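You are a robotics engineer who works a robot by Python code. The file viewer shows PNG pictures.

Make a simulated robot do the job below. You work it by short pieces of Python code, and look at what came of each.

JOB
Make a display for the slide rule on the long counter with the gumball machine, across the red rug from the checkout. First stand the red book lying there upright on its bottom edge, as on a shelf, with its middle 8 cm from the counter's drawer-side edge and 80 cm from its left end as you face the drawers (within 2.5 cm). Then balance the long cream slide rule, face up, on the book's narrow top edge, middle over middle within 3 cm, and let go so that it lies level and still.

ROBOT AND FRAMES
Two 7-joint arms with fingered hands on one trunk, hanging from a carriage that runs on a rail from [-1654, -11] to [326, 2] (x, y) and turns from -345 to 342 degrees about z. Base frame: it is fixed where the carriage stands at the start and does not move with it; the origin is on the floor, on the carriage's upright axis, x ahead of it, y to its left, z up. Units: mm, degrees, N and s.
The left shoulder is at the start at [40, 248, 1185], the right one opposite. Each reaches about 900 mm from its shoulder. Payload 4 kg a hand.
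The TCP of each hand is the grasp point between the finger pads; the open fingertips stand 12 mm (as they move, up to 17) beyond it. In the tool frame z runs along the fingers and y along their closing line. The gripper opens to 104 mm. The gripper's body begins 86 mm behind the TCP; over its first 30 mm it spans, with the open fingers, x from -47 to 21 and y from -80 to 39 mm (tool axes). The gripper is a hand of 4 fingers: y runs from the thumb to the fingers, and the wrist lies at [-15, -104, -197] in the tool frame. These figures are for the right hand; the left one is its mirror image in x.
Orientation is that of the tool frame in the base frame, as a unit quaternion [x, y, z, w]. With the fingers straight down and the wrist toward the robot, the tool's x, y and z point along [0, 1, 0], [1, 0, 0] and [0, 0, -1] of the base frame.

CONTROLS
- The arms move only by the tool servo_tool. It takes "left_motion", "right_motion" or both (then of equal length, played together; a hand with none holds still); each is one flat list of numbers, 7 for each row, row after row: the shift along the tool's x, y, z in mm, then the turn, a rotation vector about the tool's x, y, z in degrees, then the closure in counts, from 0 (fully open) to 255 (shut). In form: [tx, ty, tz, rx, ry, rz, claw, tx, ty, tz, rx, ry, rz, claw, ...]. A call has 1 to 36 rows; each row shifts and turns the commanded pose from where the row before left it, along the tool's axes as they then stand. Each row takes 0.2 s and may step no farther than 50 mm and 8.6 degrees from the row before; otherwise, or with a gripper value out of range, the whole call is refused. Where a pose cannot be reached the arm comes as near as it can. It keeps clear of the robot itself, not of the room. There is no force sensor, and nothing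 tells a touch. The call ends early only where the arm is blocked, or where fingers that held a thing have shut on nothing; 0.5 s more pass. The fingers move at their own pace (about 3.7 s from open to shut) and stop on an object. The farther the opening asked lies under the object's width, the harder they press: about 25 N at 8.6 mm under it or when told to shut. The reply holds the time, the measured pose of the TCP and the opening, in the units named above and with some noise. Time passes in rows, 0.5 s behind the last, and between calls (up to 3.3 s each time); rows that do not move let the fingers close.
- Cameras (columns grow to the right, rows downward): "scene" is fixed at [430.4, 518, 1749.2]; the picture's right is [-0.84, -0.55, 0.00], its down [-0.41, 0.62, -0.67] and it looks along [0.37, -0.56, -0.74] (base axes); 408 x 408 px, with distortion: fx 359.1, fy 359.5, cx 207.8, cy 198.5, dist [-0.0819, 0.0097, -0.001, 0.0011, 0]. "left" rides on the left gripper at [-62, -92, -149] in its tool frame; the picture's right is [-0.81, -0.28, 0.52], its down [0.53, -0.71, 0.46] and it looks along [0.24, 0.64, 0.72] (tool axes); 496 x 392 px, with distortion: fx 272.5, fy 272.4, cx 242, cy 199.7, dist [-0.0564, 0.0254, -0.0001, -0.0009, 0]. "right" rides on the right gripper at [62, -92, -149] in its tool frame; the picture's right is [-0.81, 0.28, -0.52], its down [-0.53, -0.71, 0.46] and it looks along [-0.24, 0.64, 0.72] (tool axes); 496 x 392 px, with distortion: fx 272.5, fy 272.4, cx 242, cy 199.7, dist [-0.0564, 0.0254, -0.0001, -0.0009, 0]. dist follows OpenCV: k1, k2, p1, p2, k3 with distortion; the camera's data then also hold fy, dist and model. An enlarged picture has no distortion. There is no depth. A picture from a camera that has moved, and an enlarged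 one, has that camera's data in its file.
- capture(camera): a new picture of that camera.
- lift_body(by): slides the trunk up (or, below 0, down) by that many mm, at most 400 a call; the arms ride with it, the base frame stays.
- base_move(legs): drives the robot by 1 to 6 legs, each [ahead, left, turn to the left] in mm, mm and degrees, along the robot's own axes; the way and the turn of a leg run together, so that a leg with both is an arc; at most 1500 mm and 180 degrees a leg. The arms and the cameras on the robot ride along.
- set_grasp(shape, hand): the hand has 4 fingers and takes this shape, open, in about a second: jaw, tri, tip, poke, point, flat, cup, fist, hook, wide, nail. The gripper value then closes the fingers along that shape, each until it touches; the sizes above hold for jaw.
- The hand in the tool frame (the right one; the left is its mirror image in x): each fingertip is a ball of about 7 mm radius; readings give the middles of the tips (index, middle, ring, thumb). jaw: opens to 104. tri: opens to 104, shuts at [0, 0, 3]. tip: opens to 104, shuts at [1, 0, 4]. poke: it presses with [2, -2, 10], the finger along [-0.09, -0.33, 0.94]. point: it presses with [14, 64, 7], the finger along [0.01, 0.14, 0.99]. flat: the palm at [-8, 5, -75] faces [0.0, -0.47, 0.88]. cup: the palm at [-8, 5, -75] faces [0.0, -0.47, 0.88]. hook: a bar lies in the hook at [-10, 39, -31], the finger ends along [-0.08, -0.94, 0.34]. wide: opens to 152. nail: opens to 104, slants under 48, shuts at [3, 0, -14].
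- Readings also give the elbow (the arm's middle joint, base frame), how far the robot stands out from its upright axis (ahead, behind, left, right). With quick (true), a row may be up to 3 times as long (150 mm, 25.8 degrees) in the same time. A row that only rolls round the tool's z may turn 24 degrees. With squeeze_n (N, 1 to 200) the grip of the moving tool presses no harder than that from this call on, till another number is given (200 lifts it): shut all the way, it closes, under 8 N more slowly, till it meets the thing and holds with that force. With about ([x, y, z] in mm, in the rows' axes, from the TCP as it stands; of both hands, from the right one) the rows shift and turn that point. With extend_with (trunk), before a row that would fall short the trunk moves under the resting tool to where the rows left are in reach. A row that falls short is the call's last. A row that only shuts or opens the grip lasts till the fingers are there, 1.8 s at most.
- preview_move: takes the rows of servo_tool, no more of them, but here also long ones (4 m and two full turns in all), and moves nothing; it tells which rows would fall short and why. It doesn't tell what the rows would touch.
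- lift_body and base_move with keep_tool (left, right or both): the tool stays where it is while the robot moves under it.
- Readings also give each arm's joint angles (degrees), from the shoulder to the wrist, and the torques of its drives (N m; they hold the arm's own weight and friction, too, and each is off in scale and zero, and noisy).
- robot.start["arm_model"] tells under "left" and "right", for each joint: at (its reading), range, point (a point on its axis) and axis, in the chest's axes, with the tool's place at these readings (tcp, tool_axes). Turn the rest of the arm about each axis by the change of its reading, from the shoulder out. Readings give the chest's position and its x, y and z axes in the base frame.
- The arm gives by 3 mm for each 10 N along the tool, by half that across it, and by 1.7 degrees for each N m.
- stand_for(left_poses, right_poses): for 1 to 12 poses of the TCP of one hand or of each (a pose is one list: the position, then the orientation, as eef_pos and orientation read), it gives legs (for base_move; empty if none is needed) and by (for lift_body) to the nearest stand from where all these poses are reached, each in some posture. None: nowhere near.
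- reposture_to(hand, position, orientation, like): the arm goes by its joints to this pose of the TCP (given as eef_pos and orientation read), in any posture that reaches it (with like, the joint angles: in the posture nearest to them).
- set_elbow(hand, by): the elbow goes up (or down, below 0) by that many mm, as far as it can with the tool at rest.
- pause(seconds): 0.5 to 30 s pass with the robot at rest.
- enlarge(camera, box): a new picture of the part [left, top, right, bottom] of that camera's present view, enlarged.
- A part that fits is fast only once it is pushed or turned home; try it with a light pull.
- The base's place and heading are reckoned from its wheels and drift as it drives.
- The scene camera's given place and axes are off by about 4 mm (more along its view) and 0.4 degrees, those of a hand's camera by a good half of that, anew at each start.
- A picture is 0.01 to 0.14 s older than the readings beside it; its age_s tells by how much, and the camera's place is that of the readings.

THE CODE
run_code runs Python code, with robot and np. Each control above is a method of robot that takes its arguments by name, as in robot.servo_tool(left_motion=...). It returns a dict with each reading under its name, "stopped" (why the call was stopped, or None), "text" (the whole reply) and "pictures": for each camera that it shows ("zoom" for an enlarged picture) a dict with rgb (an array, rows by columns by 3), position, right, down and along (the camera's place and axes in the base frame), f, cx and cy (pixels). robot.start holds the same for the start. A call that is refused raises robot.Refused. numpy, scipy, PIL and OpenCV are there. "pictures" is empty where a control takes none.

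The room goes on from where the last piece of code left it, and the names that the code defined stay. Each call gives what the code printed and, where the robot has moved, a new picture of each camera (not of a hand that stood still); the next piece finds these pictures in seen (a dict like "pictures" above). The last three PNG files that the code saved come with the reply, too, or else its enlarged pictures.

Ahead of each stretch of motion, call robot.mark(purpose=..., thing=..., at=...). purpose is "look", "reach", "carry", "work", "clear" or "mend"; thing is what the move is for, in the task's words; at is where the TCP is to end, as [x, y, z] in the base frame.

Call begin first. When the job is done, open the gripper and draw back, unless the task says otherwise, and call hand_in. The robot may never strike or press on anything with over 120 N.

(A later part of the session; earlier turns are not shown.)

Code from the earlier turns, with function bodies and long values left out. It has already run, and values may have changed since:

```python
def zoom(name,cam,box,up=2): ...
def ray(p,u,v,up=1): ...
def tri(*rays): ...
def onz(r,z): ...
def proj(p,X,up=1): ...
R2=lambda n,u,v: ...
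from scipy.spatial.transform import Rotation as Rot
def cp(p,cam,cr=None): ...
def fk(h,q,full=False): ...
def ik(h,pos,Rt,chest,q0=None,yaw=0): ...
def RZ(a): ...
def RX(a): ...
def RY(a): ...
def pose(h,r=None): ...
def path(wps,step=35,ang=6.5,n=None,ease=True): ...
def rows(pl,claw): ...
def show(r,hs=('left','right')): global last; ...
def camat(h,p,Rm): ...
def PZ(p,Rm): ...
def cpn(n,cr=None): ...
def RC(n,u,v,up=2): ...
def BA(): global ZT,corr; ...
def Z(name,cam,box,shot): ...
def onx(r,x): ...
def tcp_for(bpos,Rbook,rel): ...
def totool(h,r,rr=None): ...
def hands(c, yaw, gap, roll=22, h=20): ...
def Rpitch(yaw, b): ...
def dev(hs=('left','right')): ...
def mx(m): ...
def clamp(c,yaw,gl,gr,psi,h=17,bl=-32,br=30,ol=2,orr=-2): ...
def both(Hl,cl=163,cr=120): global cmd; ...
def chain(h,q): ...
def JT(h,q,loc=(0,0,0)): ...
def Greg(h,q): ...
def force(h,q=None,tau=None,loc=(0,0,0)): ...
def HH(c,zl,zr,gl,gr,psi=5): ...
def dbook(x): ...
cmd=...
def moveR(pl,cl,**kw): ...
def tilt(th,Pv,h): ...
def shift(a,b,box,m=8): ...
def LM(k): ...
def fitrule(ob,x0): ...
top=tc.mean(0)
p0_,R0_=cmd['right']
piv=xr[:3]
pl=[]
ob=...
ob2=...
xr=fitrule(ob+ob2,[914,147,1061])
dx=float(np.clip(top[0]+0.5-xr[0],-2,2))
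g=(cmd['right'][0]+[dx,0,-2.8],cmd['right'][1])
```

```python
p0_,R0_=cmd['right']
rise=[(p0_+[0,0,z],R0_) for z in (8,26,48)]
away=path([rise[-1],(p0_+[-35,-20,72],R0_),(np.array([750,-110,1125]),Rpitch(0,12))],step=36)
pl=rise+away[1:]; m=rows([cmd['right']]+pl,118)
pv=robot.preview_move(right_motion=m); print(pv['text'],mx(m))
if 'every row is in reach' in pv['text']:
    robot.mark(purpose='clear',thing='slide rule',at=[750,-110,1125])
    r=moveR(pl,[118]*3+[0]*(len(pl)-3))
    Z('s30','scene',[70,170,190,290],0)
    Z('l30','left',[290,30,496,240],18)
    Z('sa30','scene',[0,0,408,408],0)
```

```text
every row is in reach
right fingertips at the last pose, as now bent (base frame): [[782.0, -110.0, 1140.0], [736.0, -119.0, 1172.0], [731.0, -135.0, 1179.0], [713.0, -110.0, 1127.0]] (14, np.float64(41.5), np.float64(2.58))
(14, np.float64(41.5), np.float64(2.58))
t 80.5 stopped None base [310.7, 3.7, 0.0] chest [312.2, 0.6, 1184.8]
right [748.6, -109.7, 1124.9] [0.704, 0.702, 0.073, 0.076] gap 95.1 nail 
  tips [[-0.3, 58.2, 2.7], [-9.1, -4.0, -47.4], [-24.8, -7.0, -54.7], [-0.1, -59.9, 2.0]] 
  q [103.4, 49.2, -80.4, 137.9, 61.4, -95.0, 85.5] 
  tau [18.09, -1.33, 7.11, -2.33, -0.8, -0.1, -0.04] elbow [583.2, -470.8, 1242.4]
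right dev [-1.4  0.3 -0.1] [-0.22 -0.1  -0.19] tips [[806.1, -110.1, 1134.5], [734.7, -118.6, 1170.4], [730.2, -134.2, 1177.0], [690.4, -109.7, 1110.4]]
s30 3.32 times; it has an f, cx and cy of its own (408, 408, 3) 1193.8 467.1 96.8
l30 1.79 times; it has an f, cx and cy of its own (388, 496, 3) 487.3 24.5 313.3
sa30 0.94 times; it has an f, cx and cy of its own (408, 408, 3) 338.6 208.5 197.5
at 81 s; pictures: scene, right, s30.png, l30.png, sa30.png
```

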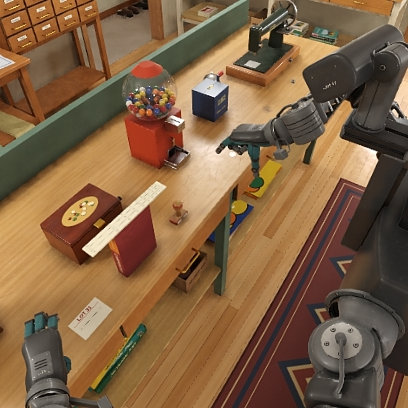

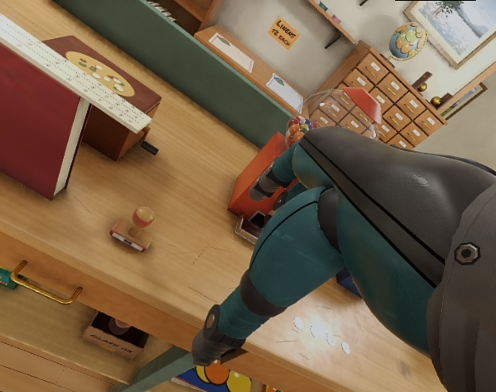

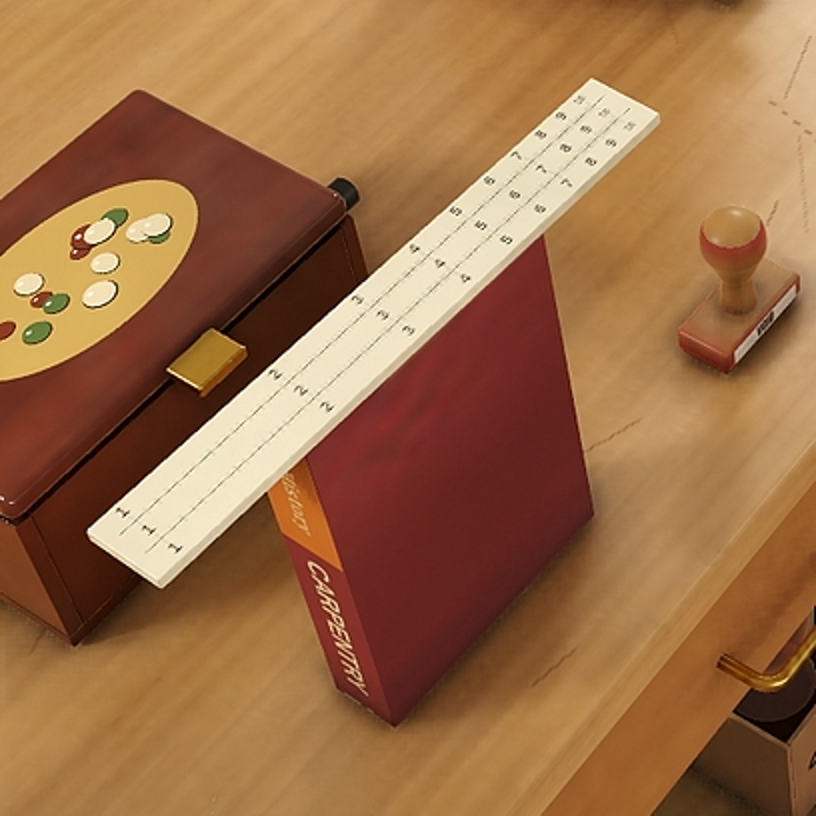

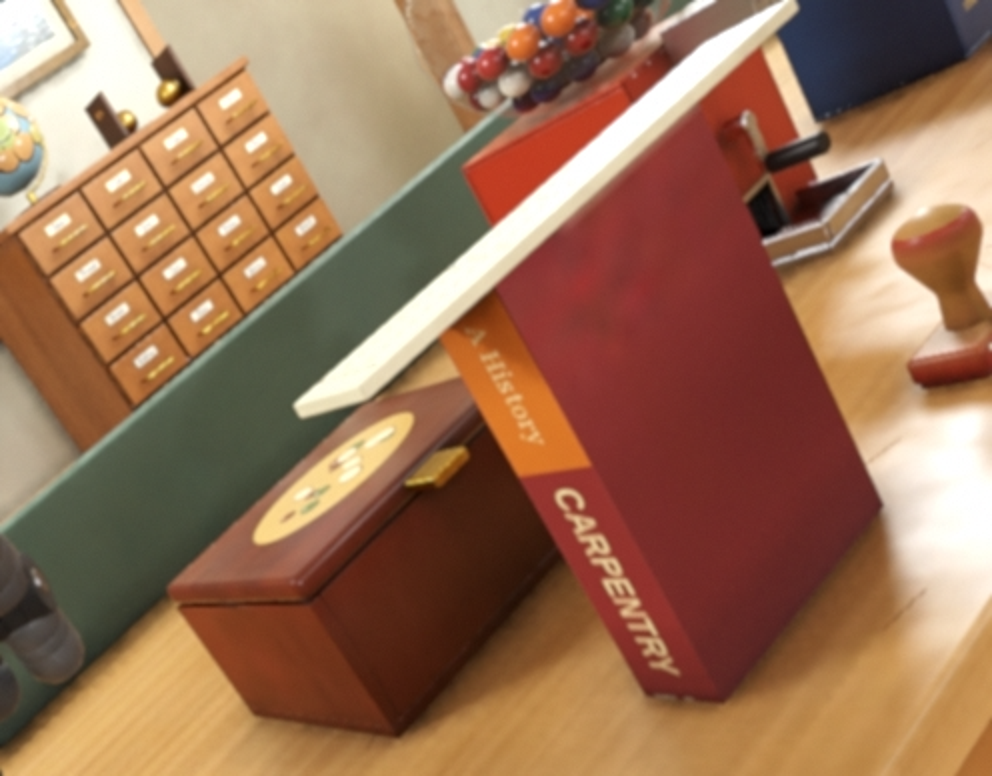

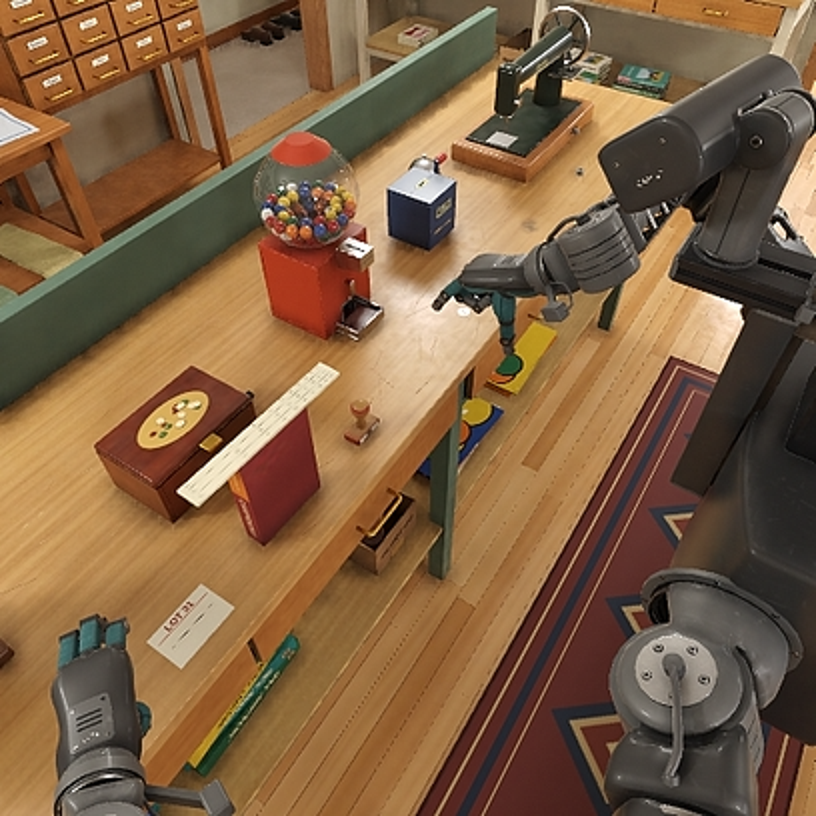

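```python
Z('s31','scene',[70,170,190,290],0)
print('still',shift('s30','s31',(100,490,200,580),6),shift('s30','s31',(550,80,650,170),6))
ob=[('s30',)+a for a in [('1f',123,512),('1m',148,530),('1n',175,548),('2m',300,390),('3f',357,299),('3n',408,330),('5f',455,212),('5n',506,240),('8f',540,134),('8n',591,162),('10m',604,112)]]
xr=fitrule(ob,[914,147,1060])
e1=tri(RC('s30',162,589),RC('l30',367,401)); e2=tri(RC('s30',661,122),RC('l30',798,12)); e3=tri(RC('s30',89,540),RC('l30',301,418)); print('rule underside corners',e1,e2,e3,'middle',(e2[0]+e3[0])/2)
b1=tri(RC('s30',394,728),RC('l30',725,701))[0]; b2=tri(RC('s30',595,515),RC('l30',883,505))[0]; b3=tri(RC('s30',337,689),RC('l30',646,695))[0]; bm=(b2+b3)/2; print('book base',b1,b2,b3,'middle',bm)
le_=[onz(RC('le2',*p),ZT) for p in [(377,275),(358,470),(334,770)]]+[onz(RC('rc7',810,540),ZT)]; print('left end',le_,'distance',np.mean(le_,0)[1]-bm[1])
ed=[onz(RC('r17',*p),ZT-30) for p in [(2,680),(215,774)]]+[onz(RC('l12',392,352,1),ZT),onz(RC('lb2',990,679),ZT)]; print('edge',ed,'distance',bm[0]-np.mean(ed,0)[0])
print('paper',onz(RC('s15',147,701),ZT),'was',onz(RC('sb',369,802),ZT))
```

```text
s31 3.32 times; it has an f, cx and cy of its own (408, 408, 3) 1193.8 467.1 96.8
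still (array([0., 0.]), 1.0) (array([0., 0.]), 1.0)
rule top centre [ 915.6  145.8 1057.5] rot [ 0.   -1.44 -1.4 ] rms 0.54
rule underside corners (array([ 900.1,  282.1, 1053.5]), [0.3, 0.3]) (array([ 893.3,   11.8, 1053.2]), [0.6, 0.6]) (array([ 935.1,  281.5, 1054.2]), [0.0, 0.0]) middle [ 914.2   146.65 1053.7 ]
book base [896.7 214.1 864.4] [895.7  83.7 862. ] [930.2 212.9 863.1] middle [912.95 148.3  862.55]
left end [array([1043.7,  949.3,  861. ]), array([974. , 949.7, 861. ]), array([880. , 945.8, 861. ]), array([936.2, 946. , 861. ])] distance 799.4000000000001
edge [array([834.7, 212.7, 831. ]), array([832.7, 124.3, 831. ]), array([836.7, 122.8, 861. ]), array([834.8, 215.4, 861. ])] distance 78.22499999999991
paper [868.8 405.4 861. ] was [870.7 406.3 861. ]
at 83 s; pictures: s31.png
```

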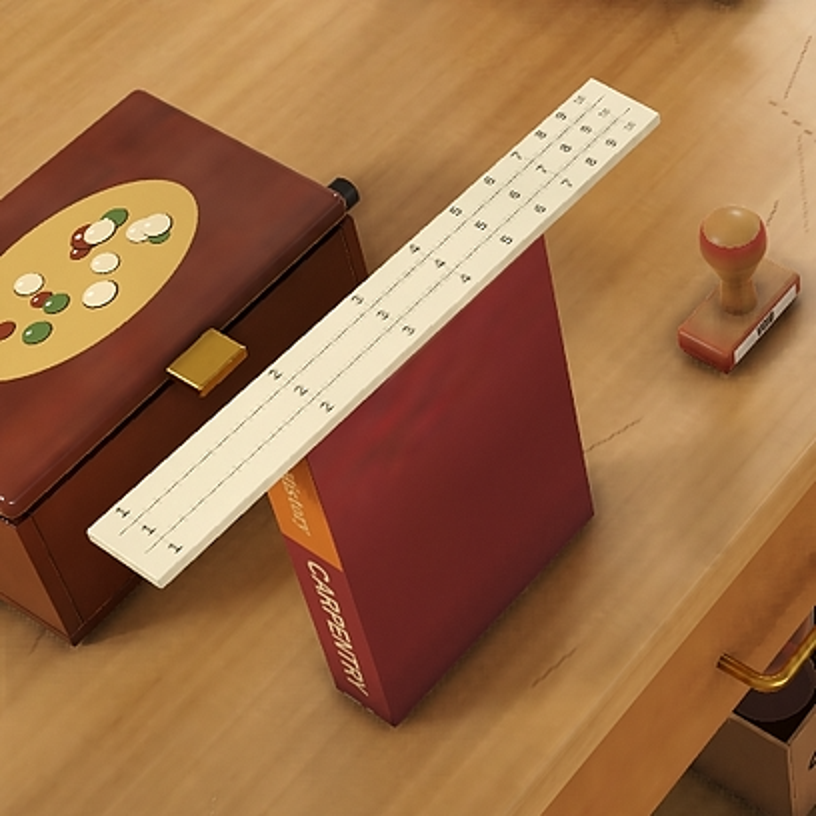

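Request:
hand_in()

```text
Handed in.
```

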